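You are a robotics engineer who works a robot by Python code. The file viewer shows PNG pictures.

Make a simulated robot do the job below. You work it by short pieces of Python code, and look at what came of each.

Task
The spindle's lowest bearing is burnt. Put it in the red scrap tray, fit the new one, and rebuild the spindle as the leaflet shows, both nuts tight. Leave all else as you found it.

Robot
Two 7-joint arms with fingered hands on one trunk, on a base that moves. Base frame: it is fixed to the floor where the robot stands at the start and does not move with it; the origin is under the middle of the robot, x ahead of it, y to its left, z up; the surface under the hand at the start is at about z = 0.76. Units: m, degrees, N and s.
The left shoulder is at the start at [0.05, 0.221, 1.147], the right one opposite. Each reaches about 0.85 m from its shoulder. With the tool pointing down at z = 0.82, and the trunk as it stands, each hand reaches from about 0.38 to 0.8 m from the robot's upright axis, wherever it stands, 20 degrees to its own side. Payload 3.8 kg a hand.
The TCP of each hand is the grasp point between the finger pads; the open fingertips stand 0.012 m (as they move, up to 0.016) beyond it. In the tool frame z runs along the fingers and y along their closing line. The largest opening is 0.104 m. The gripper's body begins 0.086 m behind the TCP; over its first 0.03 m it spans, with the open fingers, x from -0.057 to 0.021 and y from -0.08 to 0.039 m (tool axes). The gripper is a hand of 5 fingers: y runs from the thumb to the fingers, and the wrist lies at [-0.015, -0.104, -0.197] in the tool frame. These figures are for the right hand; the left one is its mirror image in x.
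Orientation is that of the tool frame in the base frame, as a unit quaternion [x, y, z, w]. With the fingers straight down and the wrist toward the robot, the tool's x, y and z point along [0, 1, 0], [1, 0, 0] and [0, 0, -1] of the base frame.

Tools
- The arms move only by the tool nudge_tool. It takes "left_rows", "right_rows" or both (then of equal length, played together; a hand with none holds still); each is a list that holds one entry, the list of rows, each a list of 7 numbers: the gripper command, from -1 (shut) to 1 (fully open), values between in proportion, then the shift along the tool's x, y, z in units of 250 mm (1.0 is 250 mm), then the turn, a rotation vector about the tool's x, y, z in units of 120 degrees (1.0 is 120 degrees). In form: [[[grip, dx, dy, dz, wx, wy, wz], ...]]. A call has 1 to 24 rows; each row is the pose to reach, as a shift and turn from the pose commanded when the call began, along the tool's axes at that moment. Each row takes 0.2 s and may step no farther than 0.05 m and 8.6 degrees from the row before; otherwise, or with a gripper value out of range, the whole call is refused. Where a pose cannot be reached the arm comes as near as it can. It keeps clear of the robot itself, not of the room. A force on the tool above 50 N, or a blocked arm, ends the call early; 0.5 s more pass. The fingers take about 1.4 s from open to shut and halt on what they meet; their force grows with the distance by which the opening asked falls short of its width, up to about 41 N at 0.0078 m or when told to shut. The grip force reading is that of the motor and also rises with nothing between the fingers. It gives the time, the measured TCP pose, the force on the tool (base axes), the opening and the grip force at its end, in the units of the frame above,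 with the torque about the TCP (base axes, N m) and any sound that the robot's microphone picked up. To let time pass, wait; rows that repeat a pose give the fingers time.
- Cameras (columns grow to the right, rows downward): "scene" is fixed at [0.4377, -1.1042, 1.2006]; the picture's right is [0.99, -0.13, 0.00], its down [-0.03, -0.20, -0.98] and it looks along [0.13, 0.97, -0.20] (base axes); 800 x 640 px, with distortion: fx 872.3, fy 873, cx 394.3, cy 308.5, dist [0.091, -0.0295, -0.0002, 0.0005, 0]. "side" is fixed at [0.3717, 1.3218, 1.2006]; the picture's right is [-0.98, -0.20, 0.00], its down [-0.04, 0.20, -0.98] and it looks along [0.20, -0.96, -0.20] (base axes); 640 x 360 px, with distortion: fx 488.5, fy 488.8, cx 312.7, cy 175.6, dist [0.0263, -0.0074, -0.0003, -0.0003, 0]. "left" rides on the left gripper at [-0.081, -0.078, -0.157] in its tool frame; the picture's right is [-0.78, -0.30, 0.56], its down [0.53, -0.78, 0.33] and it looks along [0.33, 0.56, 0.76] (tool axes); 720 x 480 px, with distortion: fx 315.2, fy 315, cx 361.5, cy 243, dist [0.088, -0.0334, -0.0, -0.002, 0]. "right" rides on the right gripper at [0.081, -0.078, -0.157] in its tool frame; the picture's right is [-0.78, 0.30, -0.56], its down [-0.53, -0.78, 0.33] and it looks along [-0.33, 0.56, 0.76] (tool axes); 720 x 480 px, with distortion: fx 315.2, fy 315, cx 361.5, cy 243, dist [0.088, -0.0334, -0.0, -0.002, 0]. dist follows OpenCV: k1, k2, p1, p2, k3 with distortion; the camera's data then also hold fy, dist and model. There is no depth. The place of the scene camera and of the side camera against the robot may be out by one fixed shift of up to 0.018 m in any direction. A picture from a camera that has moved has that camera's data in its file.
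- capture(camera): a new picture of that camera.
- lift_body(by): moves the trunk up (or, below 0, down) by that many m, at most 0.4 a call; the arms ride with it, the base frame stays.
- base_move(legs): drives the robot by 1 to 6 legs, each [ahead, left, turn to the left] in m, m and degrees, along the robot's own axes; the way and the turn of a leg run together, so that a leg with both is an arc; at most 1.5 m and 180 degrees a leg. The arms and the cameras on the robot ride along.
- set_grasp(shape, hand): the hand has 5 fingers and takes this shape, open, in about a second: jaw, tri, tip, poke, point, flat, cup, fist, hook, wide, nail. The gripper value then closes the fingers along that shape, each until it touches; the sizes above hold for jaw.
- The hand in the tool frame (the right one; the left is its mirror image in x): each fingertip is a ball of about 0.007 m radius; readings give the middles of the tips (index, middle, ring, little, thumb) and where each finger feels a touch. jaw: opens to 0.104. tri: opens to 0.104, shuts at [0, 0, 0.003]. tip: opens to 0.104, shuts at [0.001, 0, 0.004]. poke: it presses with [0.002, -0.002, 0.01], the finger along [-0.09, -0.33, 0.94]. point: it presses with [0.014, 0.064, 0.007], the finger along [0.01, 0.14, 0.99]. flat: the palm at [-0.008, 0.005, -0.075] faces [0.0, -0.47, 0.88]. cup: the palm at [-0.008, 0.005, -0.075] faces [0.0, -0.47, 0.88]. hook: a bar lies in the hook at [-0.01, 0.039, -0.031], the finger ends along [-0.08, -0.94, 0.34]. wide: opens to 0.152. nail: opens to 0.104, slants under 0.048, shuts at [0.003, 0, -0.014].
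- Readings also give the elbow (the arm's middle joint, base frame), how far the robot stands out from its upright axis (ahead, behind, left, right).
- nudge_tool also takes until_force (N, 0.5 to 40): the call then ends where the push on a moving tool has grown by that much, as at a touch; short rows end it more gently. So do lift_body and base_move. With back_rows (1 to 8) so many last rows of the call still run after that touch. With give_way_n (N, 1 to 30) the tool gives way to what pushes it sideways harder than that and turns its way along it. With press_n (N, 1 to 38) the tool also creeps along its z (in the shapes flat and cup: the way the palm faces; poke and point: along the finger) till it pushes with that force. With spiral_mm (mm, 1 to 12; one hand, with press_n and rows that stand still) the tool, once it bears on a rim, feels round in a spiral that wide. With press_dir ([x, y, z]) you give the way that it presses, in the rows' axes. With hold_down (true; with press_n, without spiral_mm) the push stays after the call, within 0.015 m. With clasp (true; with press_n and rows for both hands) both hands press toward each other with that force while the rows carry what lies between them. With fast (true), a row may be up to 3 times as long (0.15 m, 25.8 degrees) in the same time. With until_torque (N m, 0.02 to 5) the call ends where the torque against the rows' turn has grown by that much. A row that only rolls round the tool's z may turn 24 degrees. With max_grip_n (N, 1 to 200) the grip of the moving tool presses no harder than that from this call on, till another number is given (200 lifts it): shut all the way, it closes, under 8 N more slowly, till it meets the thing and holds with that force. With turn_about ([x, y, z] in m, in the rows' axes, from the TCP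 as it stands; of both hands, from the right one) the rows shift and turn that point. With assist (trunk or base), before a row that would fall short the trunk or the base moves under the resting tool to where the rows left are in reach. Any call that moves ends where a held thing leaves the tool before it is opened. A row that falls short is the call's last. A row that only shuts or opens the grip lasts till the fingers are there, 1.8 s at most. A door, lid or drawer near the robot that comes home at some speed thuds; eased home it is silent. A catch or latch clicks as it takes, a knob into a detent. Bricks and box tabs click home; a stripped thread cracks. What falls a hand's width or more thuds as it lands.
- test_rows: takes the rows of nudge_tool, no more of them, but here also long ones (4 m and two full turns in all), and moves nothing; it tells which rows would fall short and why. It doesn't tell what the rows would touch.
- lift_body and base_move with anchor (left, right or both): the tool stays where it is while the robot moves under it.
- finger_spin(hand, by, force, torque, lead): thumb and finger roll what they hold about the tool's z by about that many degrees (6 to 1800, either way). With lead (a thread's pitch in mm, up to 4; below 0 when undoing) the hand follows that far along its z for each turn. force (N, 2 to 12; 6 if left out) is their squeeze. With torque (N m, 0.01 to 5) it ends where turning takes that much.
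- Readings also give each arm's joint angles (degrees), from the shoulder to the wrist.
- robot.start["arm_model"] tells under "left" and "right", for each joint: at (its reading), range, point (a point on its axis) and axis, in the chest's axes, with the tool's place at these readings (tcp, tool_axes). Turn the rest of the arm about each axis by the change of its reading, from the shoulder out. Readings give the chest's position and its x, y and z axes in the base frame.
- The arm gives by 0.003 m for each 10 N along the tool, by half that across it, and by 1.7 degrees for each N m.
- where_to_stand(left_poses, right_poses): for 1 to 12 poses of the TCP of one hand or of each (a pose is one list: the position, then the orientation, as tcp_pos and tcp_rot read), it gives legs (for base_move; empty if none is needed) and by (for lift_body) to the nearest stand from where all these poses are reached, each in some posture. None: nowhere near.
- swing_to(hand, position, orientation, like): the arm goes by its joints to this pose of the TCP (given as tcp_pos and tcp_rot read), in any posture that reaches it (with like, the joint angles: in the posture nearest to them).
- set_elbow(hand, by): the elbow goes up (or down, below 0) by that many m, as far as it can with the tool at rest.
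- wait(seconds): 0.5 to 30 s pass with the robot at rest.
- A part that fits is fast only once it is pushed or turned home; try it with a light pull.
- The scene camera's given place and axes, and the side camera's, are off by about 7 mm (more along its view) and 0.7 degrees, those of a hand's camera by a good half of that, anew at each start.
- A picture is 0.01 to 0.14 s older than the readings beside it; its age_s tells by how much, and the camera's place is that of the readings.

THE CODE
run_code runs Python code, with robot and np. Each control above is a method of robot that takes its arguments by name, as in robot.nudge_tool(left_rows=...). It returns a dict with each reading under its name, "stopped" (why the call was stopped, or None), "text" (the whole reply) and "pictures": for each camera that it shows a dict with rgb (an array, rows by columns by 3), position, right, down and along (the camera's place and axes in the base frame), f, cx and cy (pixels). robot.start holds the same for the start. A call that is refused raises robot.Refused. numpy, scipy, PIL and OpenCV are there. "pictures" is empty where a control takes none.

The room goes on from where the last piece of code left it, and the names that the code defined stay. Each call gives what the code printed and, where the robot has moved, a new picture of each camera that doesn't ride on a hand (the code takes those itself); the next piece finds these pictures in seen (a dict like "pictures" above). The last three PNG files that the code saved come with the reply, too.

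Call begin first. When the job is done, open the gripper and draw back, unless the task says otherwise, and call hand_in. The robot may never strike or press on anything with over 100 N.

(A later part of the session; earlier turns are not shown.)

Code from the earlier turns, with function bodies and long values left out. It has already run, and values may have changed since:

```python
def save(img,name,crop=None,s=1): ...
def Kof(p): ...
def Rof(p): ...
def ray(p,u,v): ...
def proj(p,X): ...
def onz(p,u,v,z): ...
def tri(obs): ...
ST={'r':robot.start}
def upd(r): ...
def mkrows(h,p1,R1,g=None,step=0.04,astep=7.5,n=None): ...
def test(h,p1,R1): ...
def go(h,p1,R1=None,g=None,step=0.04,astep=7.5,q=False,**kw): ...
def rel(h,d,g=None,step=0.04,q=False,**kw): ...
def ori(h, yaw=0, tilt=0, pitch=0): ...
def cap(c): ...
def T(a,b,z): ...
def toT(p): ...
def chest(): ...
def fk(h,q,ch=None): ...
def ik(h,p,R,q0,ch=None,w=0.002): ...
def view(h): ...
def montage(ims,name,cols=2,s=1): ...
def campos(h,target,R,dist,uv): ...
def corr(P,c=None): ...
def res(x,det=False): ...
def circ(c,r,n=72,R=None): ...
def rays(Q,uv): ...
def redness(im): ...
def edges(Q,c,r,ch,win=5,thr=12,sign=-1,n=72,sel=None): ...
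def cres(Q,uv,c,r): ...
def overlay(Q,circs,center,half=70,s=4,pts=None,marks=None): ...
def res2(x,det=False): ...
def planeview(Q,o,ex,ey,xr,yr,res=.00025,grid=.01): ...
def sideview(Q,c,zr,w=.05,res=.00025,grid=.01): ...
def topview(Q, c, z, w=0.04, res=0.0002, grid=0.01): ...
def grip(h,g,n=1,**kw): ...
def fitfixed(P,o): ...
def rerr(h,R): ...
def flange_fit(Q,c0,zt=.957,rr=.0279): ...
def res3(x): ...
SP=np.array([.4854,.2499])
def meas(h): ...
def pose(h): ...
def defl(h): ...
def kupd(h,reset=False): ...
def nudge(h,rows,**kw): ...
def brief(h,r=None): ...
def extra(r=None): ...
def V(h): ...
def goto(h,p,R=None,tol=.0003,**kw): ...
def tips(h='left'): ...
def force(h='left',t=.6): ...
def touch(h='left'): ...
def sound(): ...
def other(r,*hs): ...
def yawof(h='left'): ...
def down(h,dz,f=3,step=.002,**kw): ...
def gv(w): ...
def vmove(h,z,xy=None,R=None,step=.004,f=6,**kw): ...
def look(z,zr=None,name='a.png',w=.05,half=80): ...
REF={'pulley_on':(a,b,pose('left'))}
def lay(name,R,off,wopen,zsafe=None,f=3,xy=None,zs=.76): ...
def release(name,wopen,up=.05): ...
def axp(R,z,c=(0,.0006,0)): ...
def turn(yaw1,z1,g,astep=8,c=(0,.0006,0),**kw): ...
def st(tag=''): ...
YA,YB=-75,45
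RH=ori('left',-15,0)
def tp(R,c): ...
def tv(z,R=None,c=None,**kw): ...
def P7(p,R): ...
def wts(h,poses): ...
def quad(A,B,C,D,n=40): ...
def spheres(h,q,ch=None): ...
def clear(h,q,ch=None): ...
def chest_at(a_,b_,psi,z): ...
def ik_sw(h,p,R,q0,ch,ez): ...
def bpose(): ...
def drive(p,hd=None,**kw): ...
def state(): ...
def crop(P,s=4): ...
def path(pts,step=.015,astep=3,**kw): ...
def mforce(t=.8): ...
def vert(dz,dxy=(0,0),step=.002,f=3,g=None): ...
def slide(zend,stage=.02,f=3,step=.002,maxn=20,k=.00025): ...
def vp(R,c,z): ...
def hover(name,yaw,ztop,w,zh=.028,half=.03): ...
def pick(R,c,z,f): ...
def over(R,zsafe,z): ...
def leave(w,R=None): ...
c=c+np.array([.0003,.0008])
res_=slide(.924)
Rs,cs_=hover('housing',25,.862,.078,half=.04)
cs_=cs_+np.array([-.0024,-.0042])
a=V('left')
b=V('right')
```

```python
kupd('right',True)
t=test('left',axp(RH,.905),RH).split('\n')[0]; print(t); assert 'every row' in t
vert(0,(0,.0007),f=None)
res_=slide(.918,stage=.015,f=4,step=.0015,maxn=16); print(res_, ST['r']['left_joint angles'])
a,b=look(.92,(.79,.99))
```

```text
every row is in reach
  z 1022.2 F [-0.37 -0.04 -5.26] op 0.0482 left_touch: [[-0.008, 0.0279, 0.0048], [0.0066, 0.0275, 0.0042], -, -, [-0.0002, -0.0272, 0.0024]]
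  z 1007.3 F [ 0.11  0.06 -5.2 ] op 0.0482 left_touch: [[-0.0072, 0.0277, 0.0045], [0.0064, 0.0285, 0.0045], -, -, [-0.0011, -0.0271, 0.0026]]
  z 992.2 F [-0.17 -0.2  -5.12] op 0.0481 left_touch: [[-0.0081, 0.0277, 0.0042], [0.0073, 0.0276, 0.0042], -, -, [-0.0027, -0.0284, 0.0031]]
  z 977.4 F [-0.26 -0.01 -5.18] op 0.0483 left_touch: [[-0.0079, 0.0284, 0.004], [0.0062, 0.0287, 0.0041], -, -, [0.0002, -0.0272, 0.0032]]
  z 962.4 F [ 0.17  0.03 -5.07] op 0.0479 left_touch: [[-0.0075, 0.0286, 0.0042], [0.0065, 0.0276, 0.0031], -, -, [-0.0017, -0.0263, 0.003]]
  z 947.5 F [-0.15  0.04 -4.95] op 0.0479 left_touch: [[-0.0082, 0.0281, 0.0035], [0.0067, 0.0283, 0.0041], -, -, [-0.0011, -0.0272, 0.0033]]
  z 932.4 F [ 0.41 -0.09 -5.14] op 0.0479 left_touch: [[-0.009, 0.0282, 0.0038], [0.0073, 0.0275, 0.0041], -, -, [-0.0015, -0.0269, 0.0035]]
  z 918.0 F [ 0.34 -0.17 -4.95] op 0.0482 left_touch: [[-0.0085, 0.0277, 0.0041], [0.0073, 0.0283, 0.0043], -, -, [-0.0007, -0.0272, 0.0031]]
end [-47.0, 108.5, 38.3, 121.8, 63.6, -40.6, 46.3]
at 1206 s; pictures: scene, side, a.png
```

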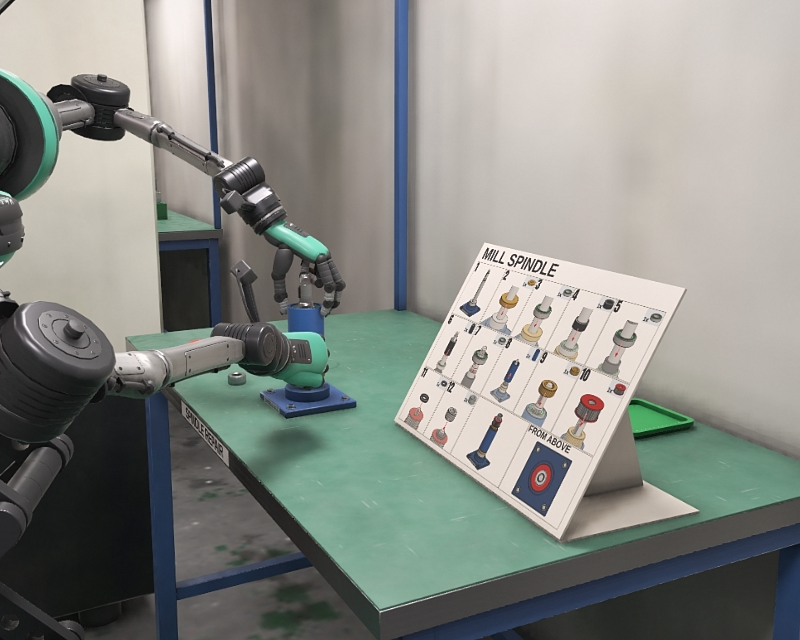

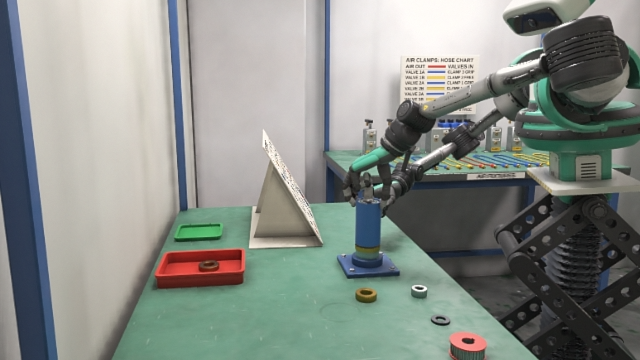

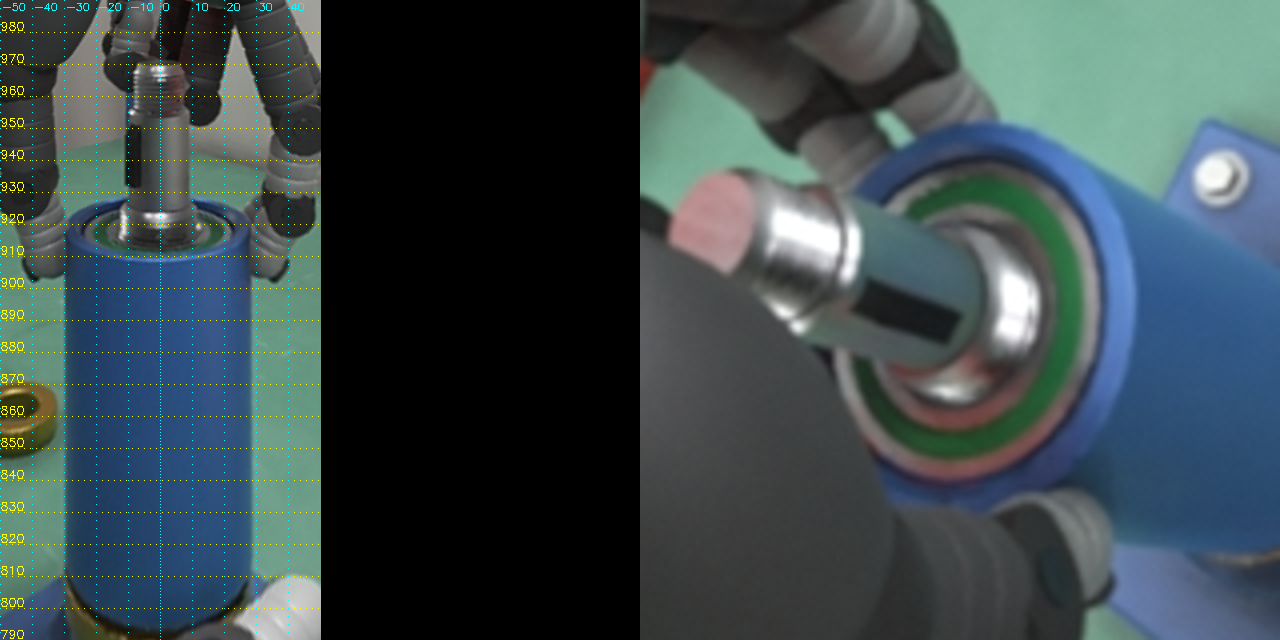

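```python
vert(-.012,step=.001,f=8); brief('left'); print(sound())
assert ST['r']['stopped'] and abs(pose('left')[0][2]-.912)<.004
leave(.078,RH)
b=V('right'); montage([sideview(b,SP,(.78,1.0),.05,.00025),sideview(REF['housing_on'][1],SP,(.78,1.0),.05,.00025)],'a.png',2)
go('left',[.48,.42,1.08],ori('left',0,0)); print(ST['r']['left_joint angles'])
try:
    r=other(robot.swing_to(hand='left',position=[.48,.42,1.04],orientation=[float(x) for x in ori('left',0,0).as_quat()],like=[70,70,-50,115,70,-85,35]),'left','right'); brief('left'); extra(); print(ST['r']['left_joint angles'],ST['r']['right_tcp_pos'])
except robot.Refused as e: print('refused',e)
```

```text
L t=1208 cmd [484.6 249.9 911. ] meas [484.6 249.9 911. ] F [-0.5, 0.3, -2.2] M [-0.01, 0.0, -0.01] open 0.0485 gf 16.2 stop: stopped in row 11 (left hand): the force on the tool changed by as much as was asked; the commanded pose now lies on the row's line, as far along as the tool got
[]
L t=1214 cmd [ 484.9  250.2 1004.6] meas [ 485.1  250.5 1003.8] F [0.8, 1.0, 0.1] M [0.0, -0.02, -0.01] open 0.0772 gf 0.0 stop: None
L t=1216 cmd [ 479.7  419.9 1080.7] meas [ 479.2  419.6 1081.9] F [0.6, 0.8, 0.0] M [-0.01, 0.01, -0.01] open 0.0773 gf 0.1 stop: None
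[-19.6, 88.4, 44.0, 109.6, 83.1, -72.3, 19.1]
L t=1220 cmd [ 480.4  420.6 1039.8] meas [ 480.4  420.6 1039.8] F [0.1, 0.3, 0.9] M [0.0, -0.04, 0.02] open 0.0773 gf 0.0 stop: None
[-67.6, 87.3, 82.4, 111.5, 79.8, -63.6, 20.8] [0.4537, 0.1541, 0.8553]
at 1220 s; pictures: scene, side, a.png
```

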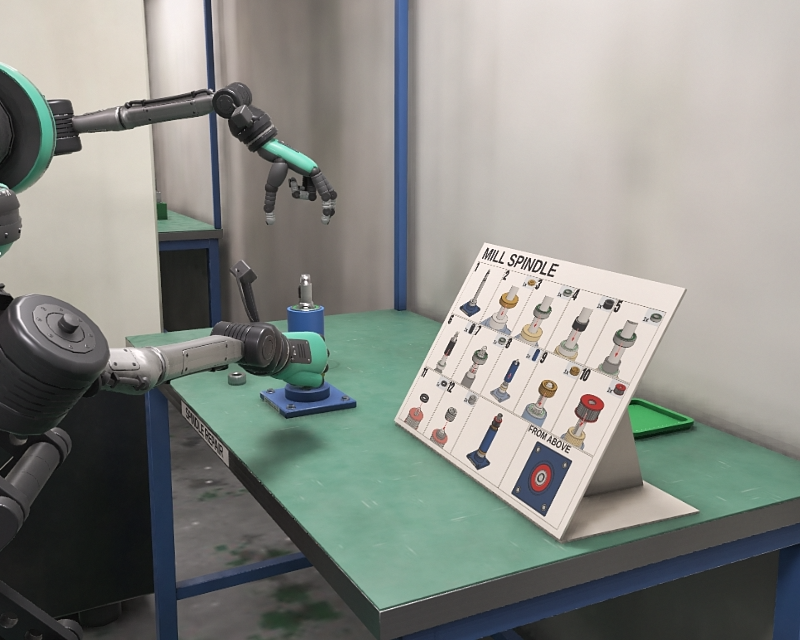

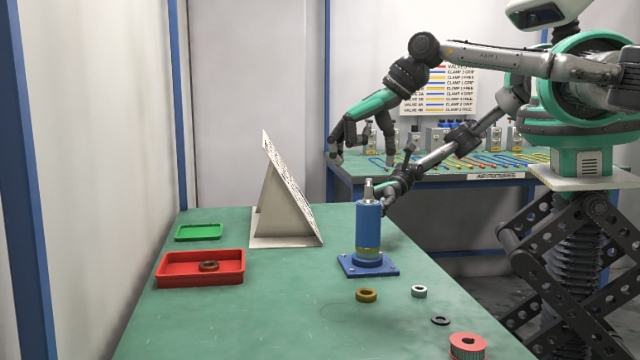

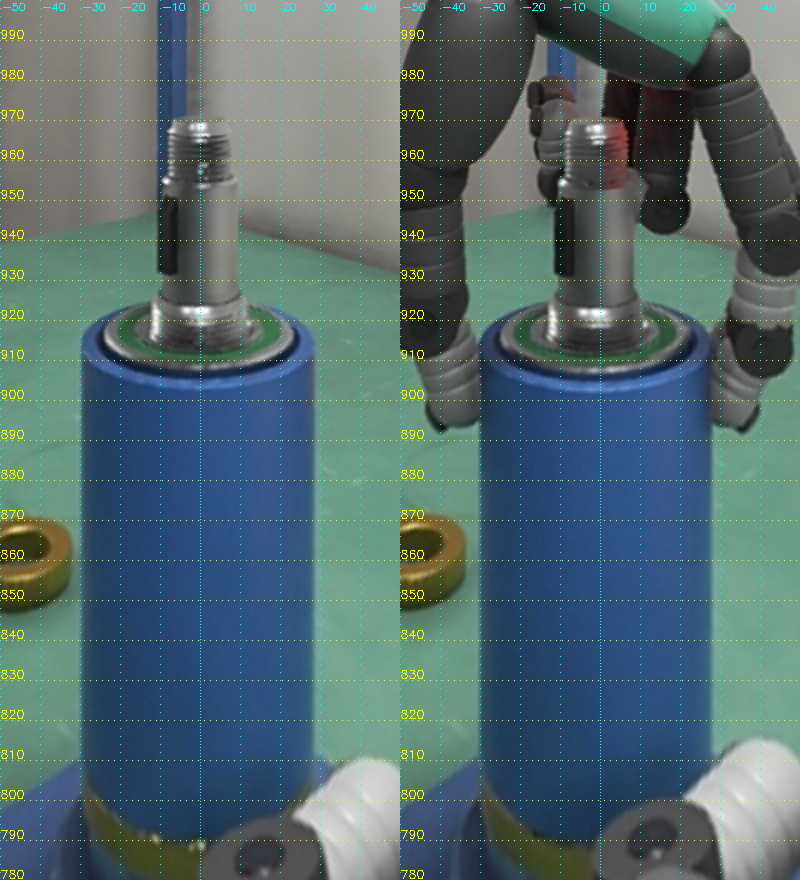

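```python
other(robot.set_elbow(hand='left',by=-0.12),'left','right'); print(ST['r']['left_joint angles'],ST['r']['left_elbow']); extra()
go('left',[.52,.40,1.0],ori('left',10,0),step=.02); print(ST['r']['left_joint angles'],ST['r']['left_elbow'])
print(test('left',[.47,.414,.78],ori('left',20,0)).split('\n')[0])
```

```text
[17.9, 61.7, 13.9, 111.3, 61.4, -87.5, 12.6] [0.101, 0.4803, 1.0615]
L t=1224 cmd [ 520.2  400.2 1000.8] meas [ 520.3  400.3 1001.5] F [-0.1, -0.6, -1.0] M [0.02, -0.01, 0.0] open 0.0773 gf 0.0 stop: None
[27.2, 58.3, -2.1, 108.2, 49.2, -85.0, 25.0] [0.1276, 0.4678, 1.0548]
every row is in reach
at 1224 s; pictures: scene, side
```

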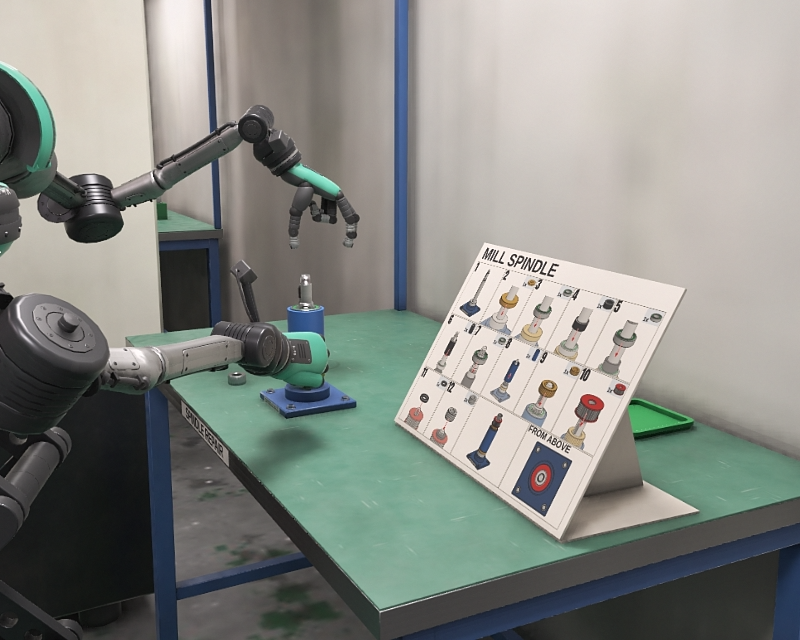

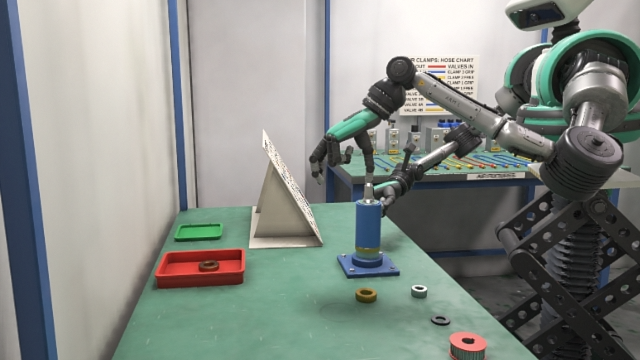

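```python
Rs,cs_=hover('lock',20,.775,.062); print(ST['r']['left_joint angles'],ST['r']['left_elbow'])
```

```text
L t=1228 cmd [470.6 413.6 835. ] meas [471.2 413.1 835.1] F [0.1, -0.5, 0.7] M [-0.03, -0.01, 0.04] open 0.0616 gf 0.0 stop: None
L t=1230 cmd [470.4 413.8 803. ] meas [471.9 414.6 803.1] F [0.5, -0.5, 0.2] M [-0.01, -0.03, 0.02] open 0.0616 gf 0.0 stop: None
[-3.0, 47.5, 2.8, 108.0, 27.5, -64.2, 34.8] [0.0417, 0.4363, 0.9874]
at 1230 s; pictures: scene, side, c.png
```

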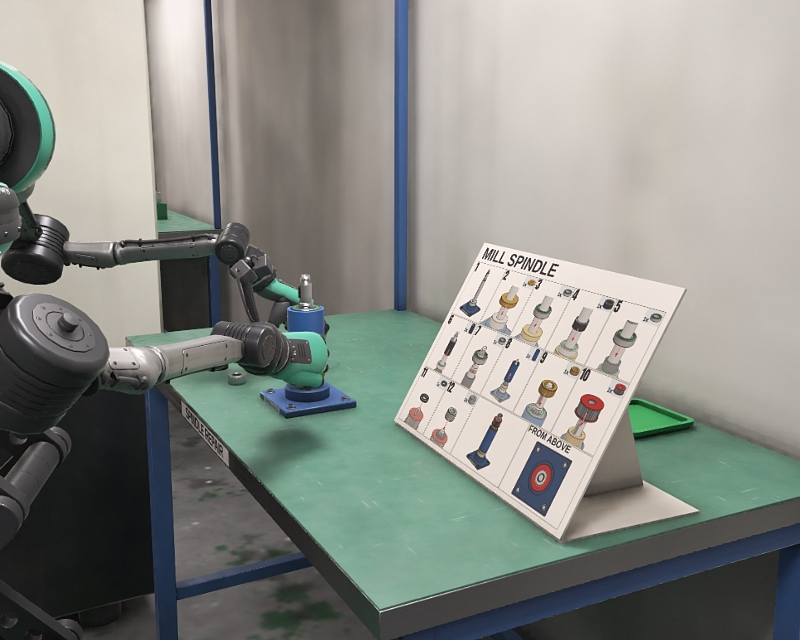

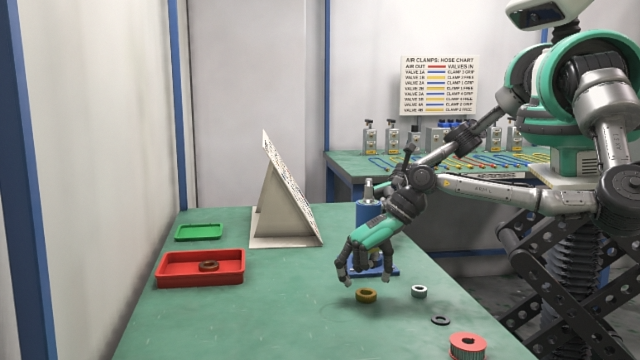

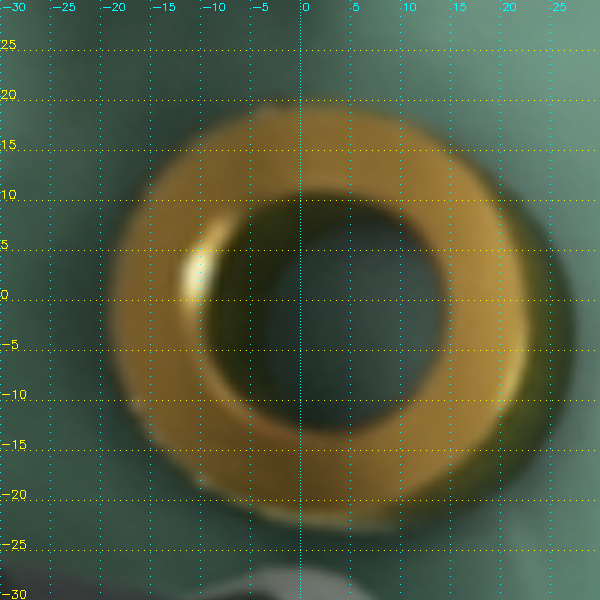

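```python
cs_=cs_+np.array([-.0012,-.0019])
pick(Rs,cs_,.7745,8)
over(RH,1.02,.992)
other(robot.set_elbow(hand='left',by=0.06),'left','right'); goto('left',axp(RH,.992),RH); print(ST['r']['left_joint angles'],ST['r']['left_elbow'])
a,b=look(.96,(.89,1.01))
montage([topview(a,SP,.971,.03,.0001,.005),topview(a,SP,.992,.03,.0001,.005)],'b.png',2)
```

```text
L t=1231 cmd [469.2 411.9 792.5] meas [468.8 411.8 794.6] F [-0.9, 1.1, -0.3] M [-0.01, 0.01, -0.03] open 0.0616 gf 0.0 stop: None
L t=1234 cmd [469.2 411.9 774.4] meas [469.3 411.6 773.8] F [-0.8, 0.2, 0.0] M [-0.01, -0.02, 0.03] open 0.0616 gf 0.1 stop: None
L t=1236 cmd [469.2 411.9 774.4] meas [469.3 411.2 773.6] F [0.1, 0.5, -0.8] M [-0.01, -0.02, 0.0] open 0.0355 gf 7.7 stop: None
   | left_mean force: [0.16, 0.11, -0.08] | left_touch: [[-0.0069, 0.0184, 0.0037], [0.0073, 0.0183, 0.0034], -, -, [-0.0011, -0.0211, 0.0035]] | right_mean force: [-0.12, -0.09, 0.07]
L t=1237 cmd [469.2 412.  789.2] meas [469.4 412.6 788.2] F [-0.3, -0.4, -0.6] M [0.03, 0.01, -0.02] open 0.0354 gf 8.6 stop: None
   | left_touch: [[-0.0068, 0.0194, 0.0032], [0.0074, 0.0188, 0.004], -, -, [-0.0025, -0.0212, 0.0026]]
L t=1244 cmd [484.8 250.1 992. ] meas [486.3 250.3 990.2] F [0.2, 0.2, -0.8] M [0.0, 0.0, 0.0] open 0.0345 gf 8.0 stop: None
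   | left_touch: [[-0.0078, 0.0201, 0.0034], [0.0074, 0.0194, 0.0036], -, -, [-0.0012, -0.021, 0.0034]]
L t=1247 cmd [484.6 250.3 992.5] meas [484.  250.9 994. ] F [-0.1, 0.7, -0.6] M [0.02, -0.01, 0.02] open 0.0345 gf 8.2 stop: None
   | left_touch: [[-0.0073, 0.0202, 0.0044], [0.0071, 0.0198, 0.0042], -, -, [-0.0013, -0.0209, 0.0032]]
[38.8, 66.5, -25.9, 122.7, 61.1, -75.0, 27.2] [0.1354, 0.4829, 1.0947]
at 1247 s; pictures: scene, side, a.png, b.png
```

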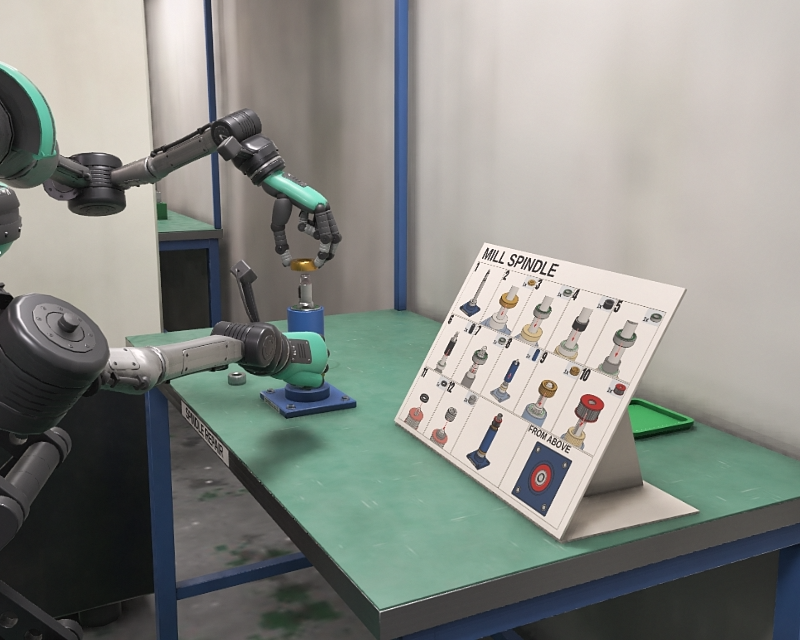

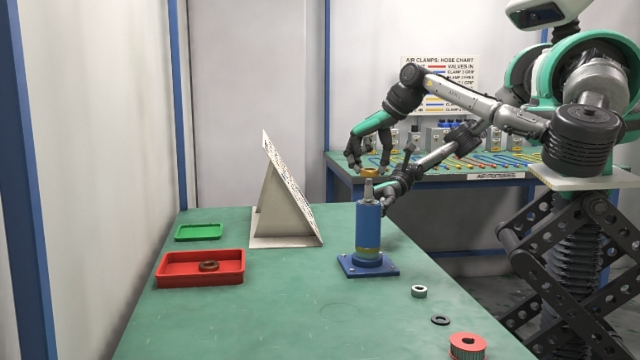

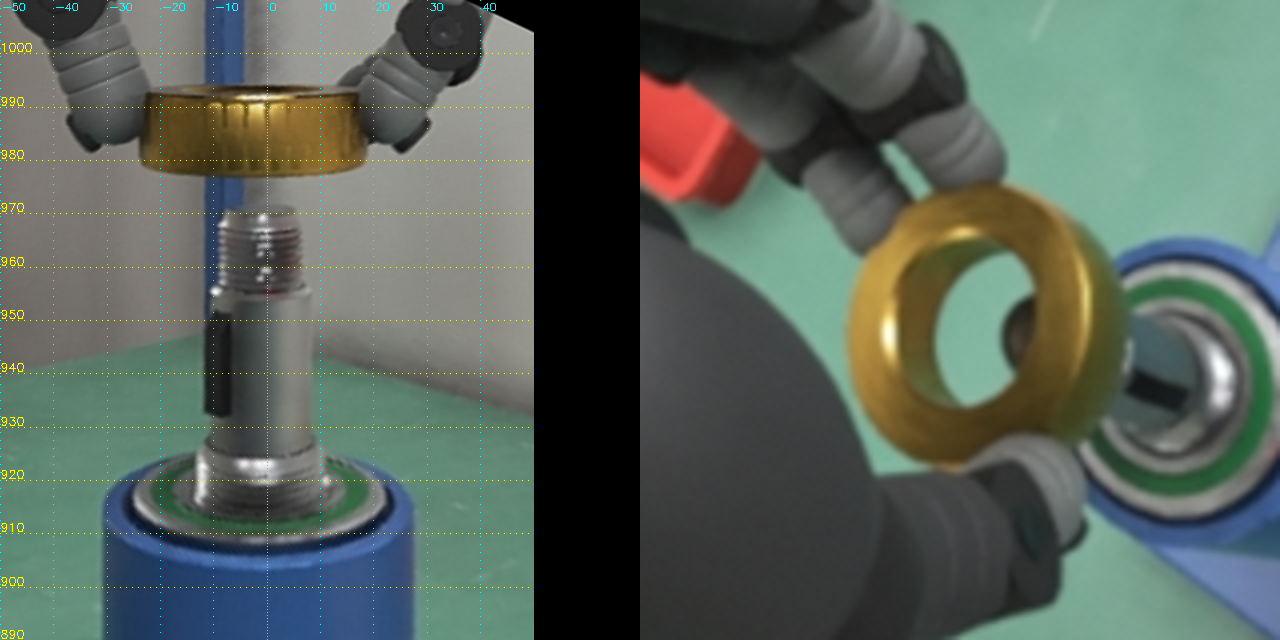

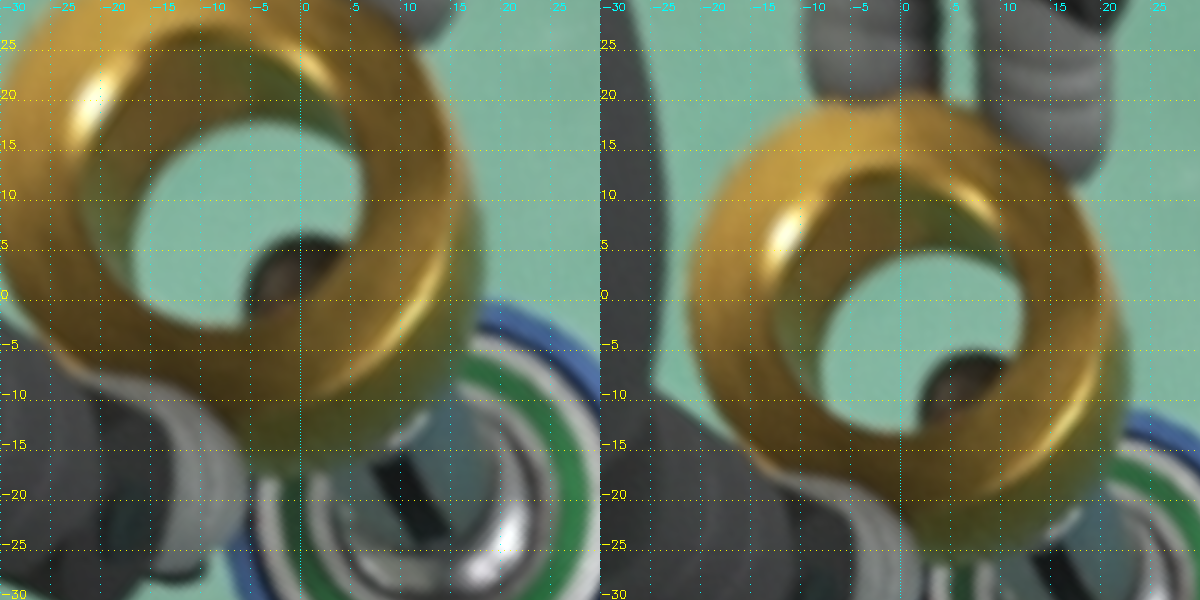

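```python
print(pose('left'))
```

```text
(array([0.4846, 0.2503, 0.9925]), Rotation.from_matrix(array([[ 0.2566,  0.9665,  0.0008],
                            [ 0.9665, -0.2566, -0.0001],
                            [ 0.0001,  0.0008, -1.    ]])))
at 1247 s; pictures: none, as the robot has not moved
```

```python
vert(0,(.0008,-.0012),f=None)
vert(-.003,step=.0015,f=2)
print(pose('left')[0], mforce(), touch())
a,b=look(.975,(.94,1.01),w=.035,half=60)
```

```text
[0.4856 0.2489 0.9895] [ 0.14 -0.19 -0.61] left_touch: [[-0.0078, 0.0208, 0.004], [0.007, 0.019, 0.0038], -, -, [-0.001, -0.021, 0.0029]]
at 1249 s; pictures: scene, side, a.png
```

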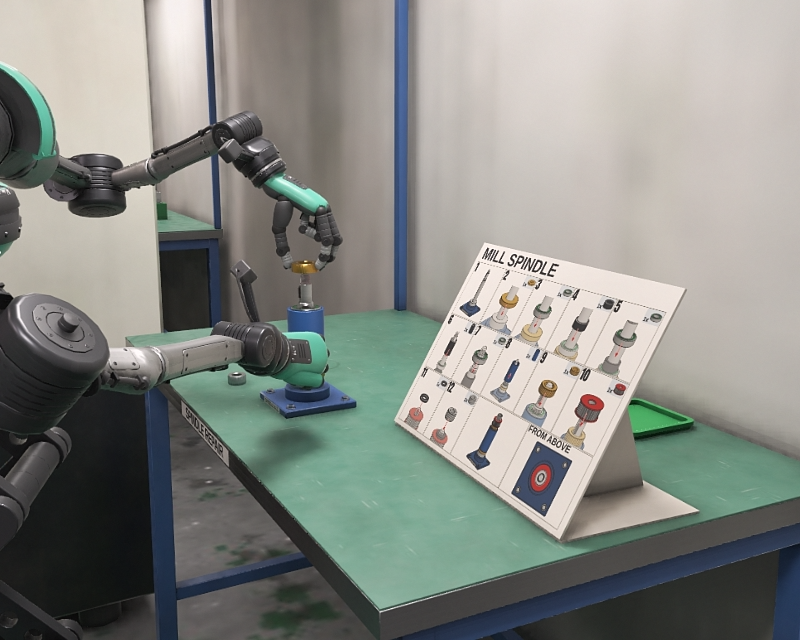

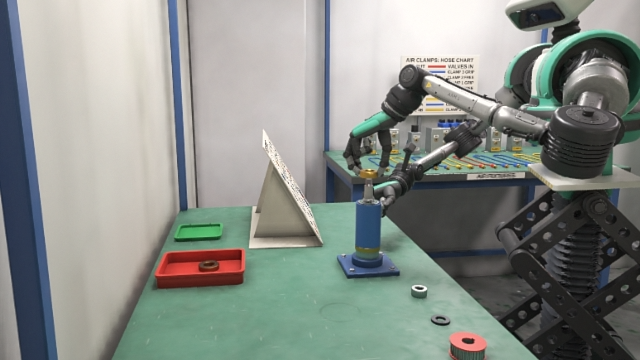

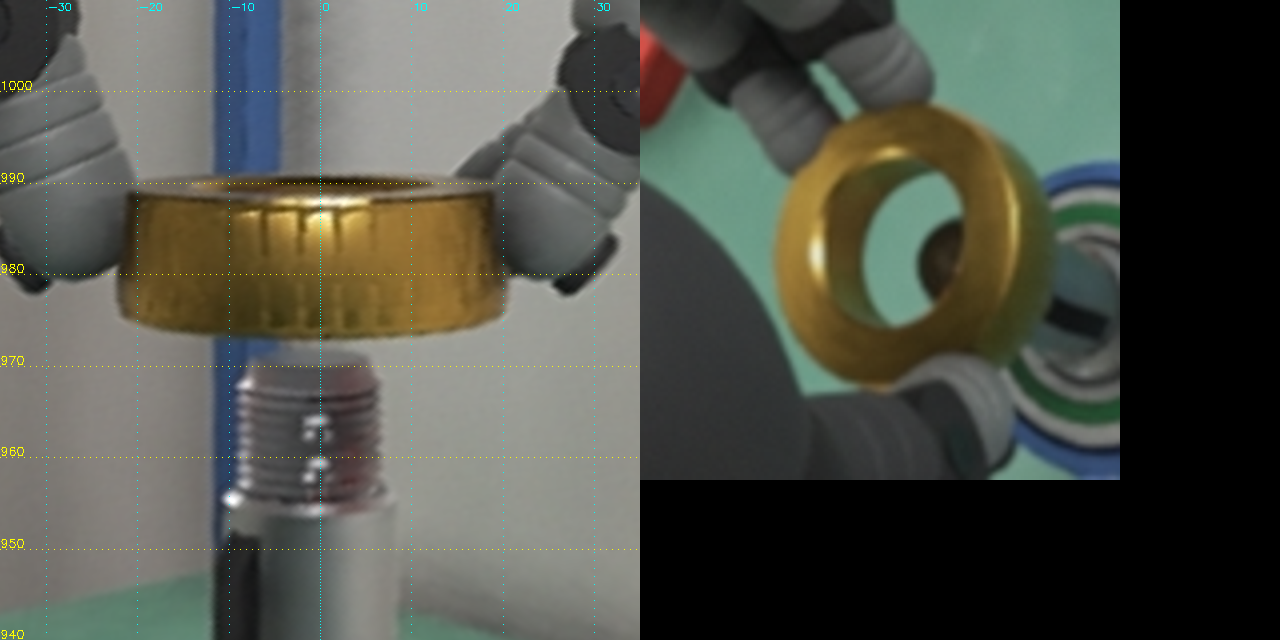

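```python
print(slide(.952,stage=.014,f=2.5,step=.0015))
a,b=look(.94,(.91,.98),w=.035,half=60)
```

```text
z 989.5 F [ 0.12 -0.33 -1.1 ] op 0.0345 left_touch: [[-0.0084, 0.0204, 0.0039], [0.0077, 0.0187, 0.0047], -, -, [-0.0013, -0.0213, 0.0035]]
  z 975.6 F [ 0.4  -0.13 -0.8 ] op 0.0345 left_touch: [[-0.0082, 0.0195, 0.0041], [0.0071, 0.0194, 0.0044], -, -, [-0.0013, -0.0213, 0.0034]]
  z 961.6 F [-0.08 -0.14 -1.06] op 0.0342 left_touch: [[-0.0078, 0.0192, 0.0037], [0.0069, 0.0186, 0.0039], -, -, [-0.0017, -0.0196, 0.0028]]
  z 952.0 F [-0.09 -0.15 -0.85] op 0.034 left_touch: [[-0.008, 0.0199, 0.0037], [0.0071, 0.0197, 0.004], -, -, [-0.0006, -0.0207, 0.0034]]
end
at 1259 s; pictures: scene, side, a.png
```

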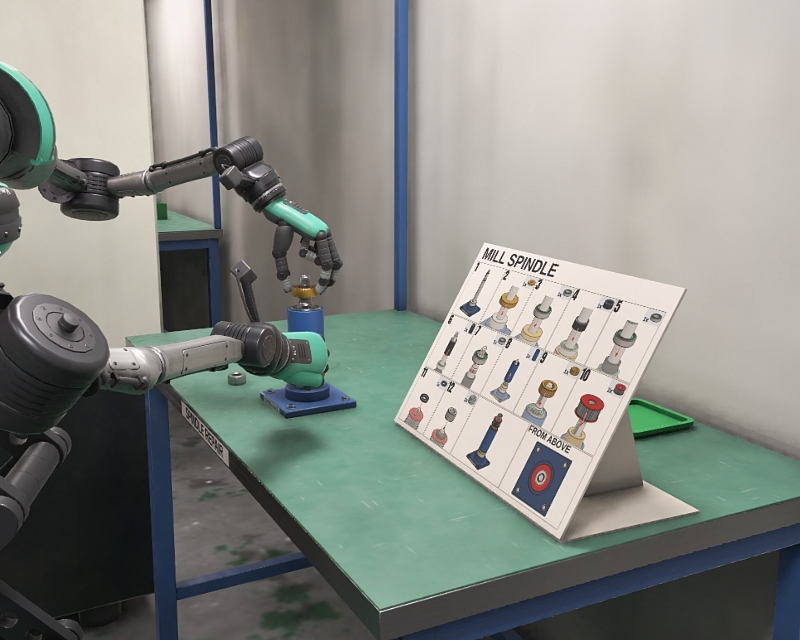

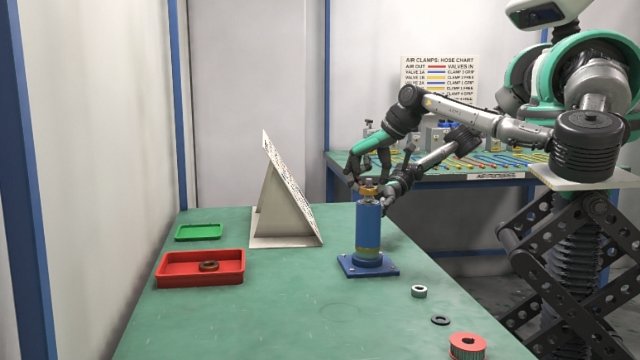

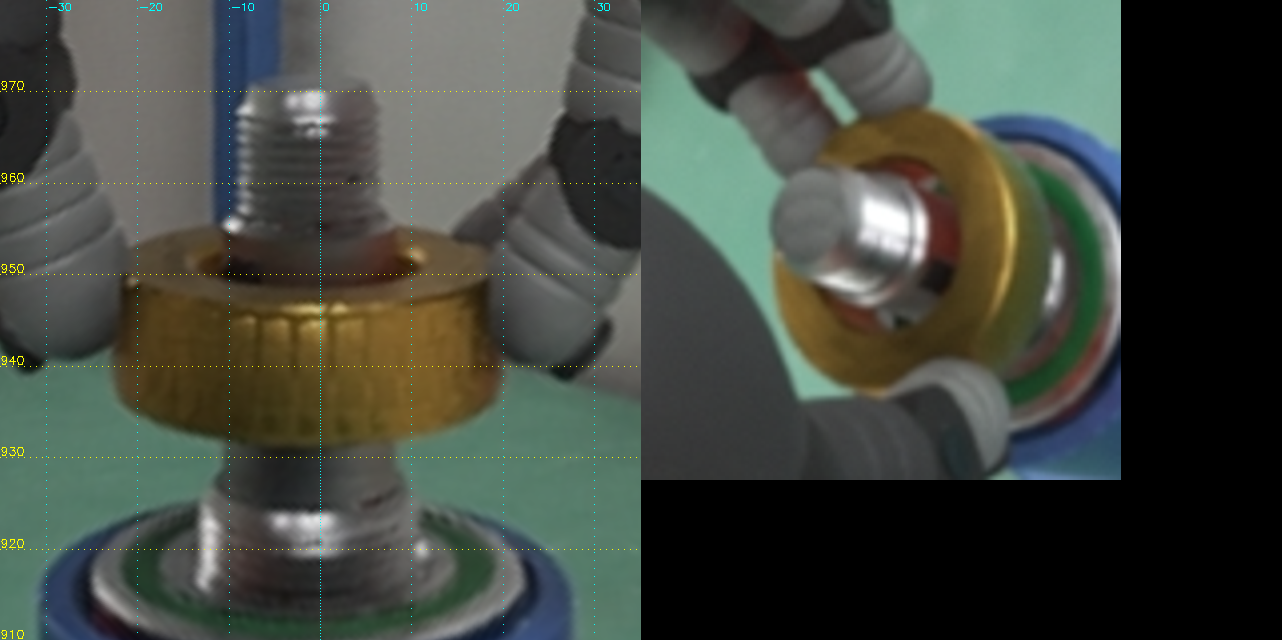

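```python
r=vert(-.019,step=.001,f=2.5); print(r['stopped'], pose('left')[0], r['left_force'], sound())
print(mforce(), touch())
a,b=look(.93,(.90,.97),w=.035,half=60)
```

```text
stopped in row 17 (left hand): the force on the tool changed by as much as was asked; the commanded pose now lies on the row's line, as far along as the tool got [0.4859 0.2489 0.9392] [-0.7, 0.2, -1.0] []
[-0.53 -0.3  -0.75] left_touch: [[-0.0059, 0.0185, 0.0036], [0.0069, 0.0191, 0.0036], -, -, [-0.0011, -0.0209, 0.0033]]
at 1263 s; pictures: scene, side, a.png
```

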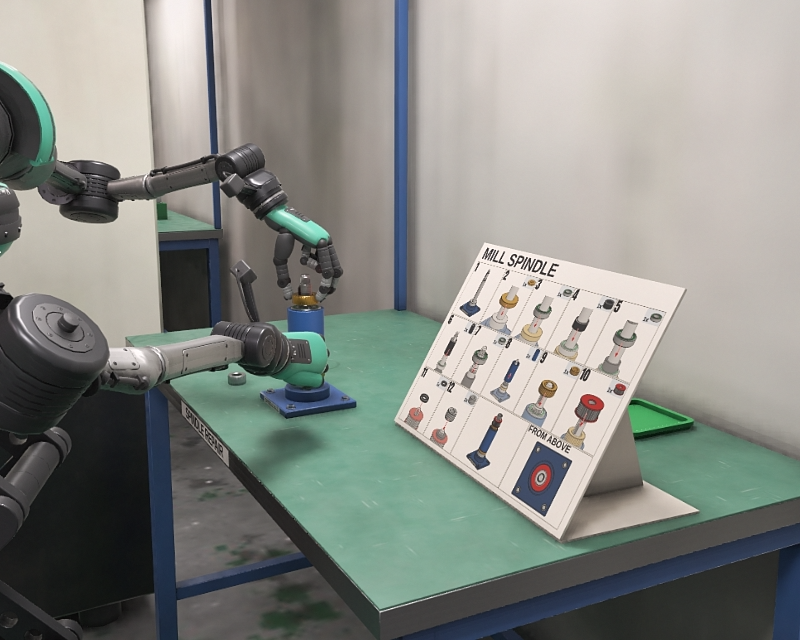

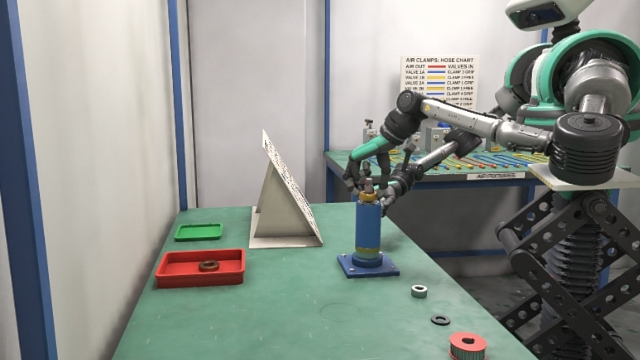

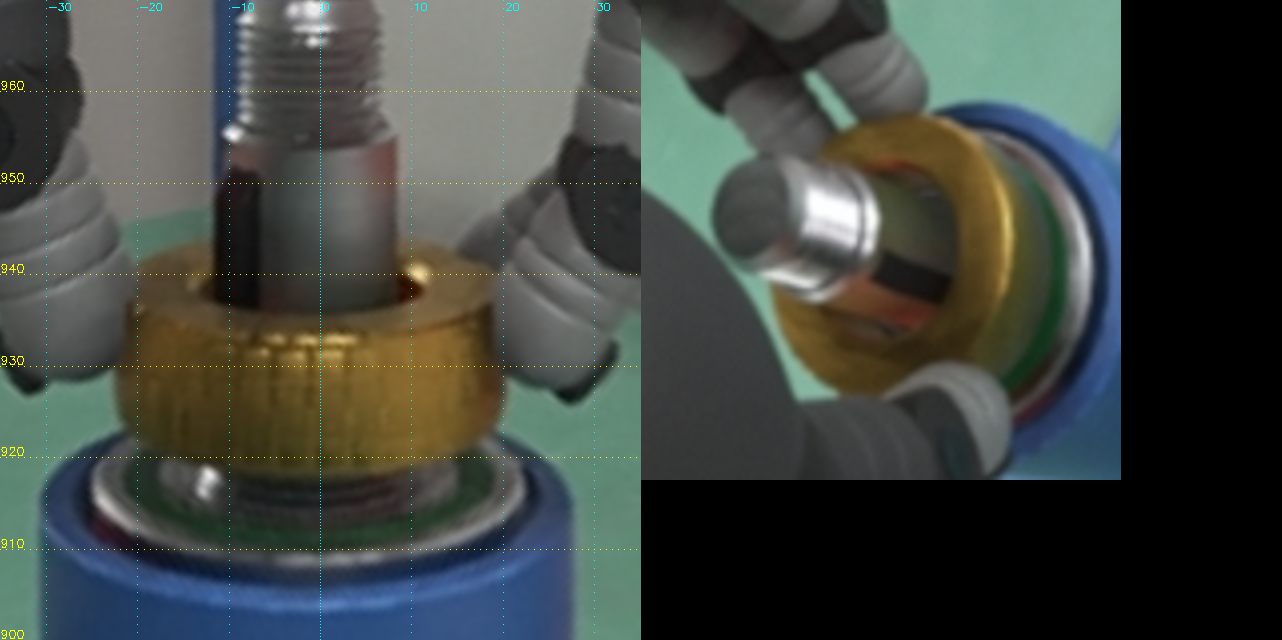

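```python
def rep(tag=''):
    r=ST['r']; print(tag,'yaw %.1f'%yawof(),'p',np.round(pose('left')[0]*1000,1),'F',r['left_force'],'M',r['left_moment'],'op',r['left_opening'],'gf',r.get('left_grip_force'),r['stopped'],sound())
vert(-.0006,f=None); rep('press')
turn(15,.9386,-1,astep=6); rep('back')
turn(45,.9386,-1,astep=6); rep('back')
for y in (5,-35,-75):
    turn(y,pose('left')[0][2]-.00025,-1,astep=6,until_torque=.15); rep('cw')
    if ST['r']['stopped']: break
print(touch())
a,b=look(.93,(.90,.97),w=.035,half=60)
```

```text
press yaw -15.0 p [485.9 248.9 938.6] F [0.5, -1.0, 0.5] M [-0.02, -0.03, 0.03] op 0.0334 gf None None []
back yaw 14.9 p [484.7 250.  938.9] F [3.7, -2.7, -1.1] M [-0.01, -0.04, -0.21] op 0.0346 gf None None []
back yaw 44.9 p [485.  249.5 938.8] F [2.5, -0.3, 0.6] M [-0.02, 0.0, -0.22] op 0.0358 gf None None []
cw yaw 5.0 p [484.7 249.9 938.9] F [3.6, -0.5, 0.7] M [-0.01, 0.0, 0.04] op 0.0346 gf None None []
cw yaw -35.0 p [485. 250. 939.] F [0.3, -1.8, 1.0] M [0.03, 0.07, 0.07] op 0.0345 gf None None []
cw yaw -75.0 p [485.1 250.3 938.8] F [2.6, -0.6, 1.1] M [-0.01, 0.02, 0.02] op 0.0352 gf None None []
left_touch: [[-0.0076, 0.0202, 0.0038], [0.0059, 0.0209, 0.0044], -, -, [-0.0003, -0.0203, 0.0042]]
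at 1272 s; pictures: scene, side, a.png
```

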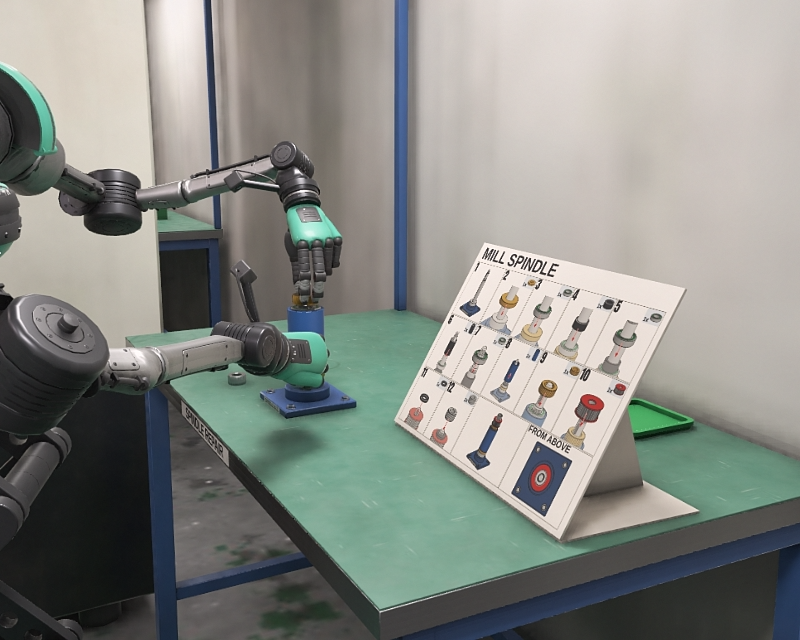

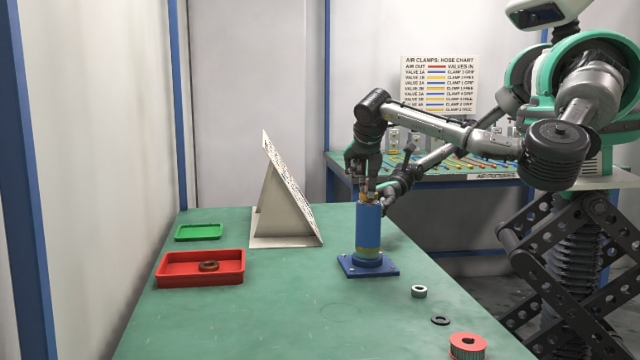

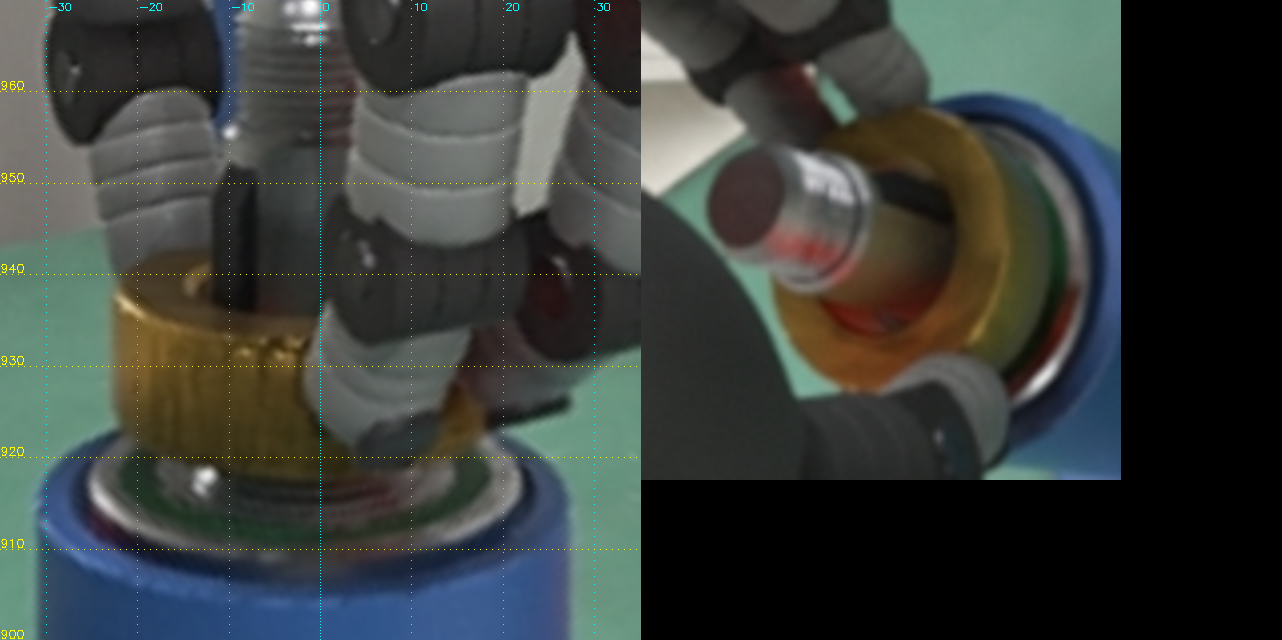

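```python
ZN=.9378
def stroke(f=8,tq=.15,dz=.00065):
    global ZN
    grip('left',gv(.056),2)
    turn(YB,ZN,gv(.056),astep=14)
    assert not ST['r']['stopped']
    grip('left',-1,3,max_grip_n=f); rep(' grip')
    turn(YA,ZN-dz,-1,astep=8,until_torque=tq); rep('cw')
    ZN-=dz*(YB-yawof())/(YB-YA)
    return ST['r']['stopped']
for i in range(3):
    if stroke(): break
grip('left',gv(.056),2); turn(-15,ZN,gv(.056),astep=14)
a,b=look(.93,(.90,.97),w=.035,half=60)
```

```text
grip yaw 45.2 p [485.  249.4 937.7] F [1.4, 1.2, 0.3] M [-0.02, -0.03, 0.02] op 0.0346 gf None None []
cw yaw -75.0 p [485.2 250.5 937.2] F [3.2, -2.7, -0.4] M [-0.01, -0.01, 0.03] op 0.0344 gf None None []
 grip yaw 45.2 p [485.  249.3 936.9] F [0.5, -0.2, 0.6] M [0.0, 0.02, 0.03] op 0.0339 gf None None []
cw yaw -75.0 p [485.2 250.5 936.5] F [3.5, -3.7, 0.2] M [-0.04, 0.0, 0.03] op 0.0325 gf None None []
 grip yaw 44.9 p [485.  249.6 936.3] F [1.0, 1.1, 0.6] M [0.02, 0.02, 0.01] op 0.0331 gf None None []
cw yaw -75.1 p [485.3 250.4 935.8] F [2.1, -3.4, -0.1] M [-0.01, 0.02, 0.02] op 0.0341 gf None None []
at 1306 s; pictures: scene, side, a.png
```

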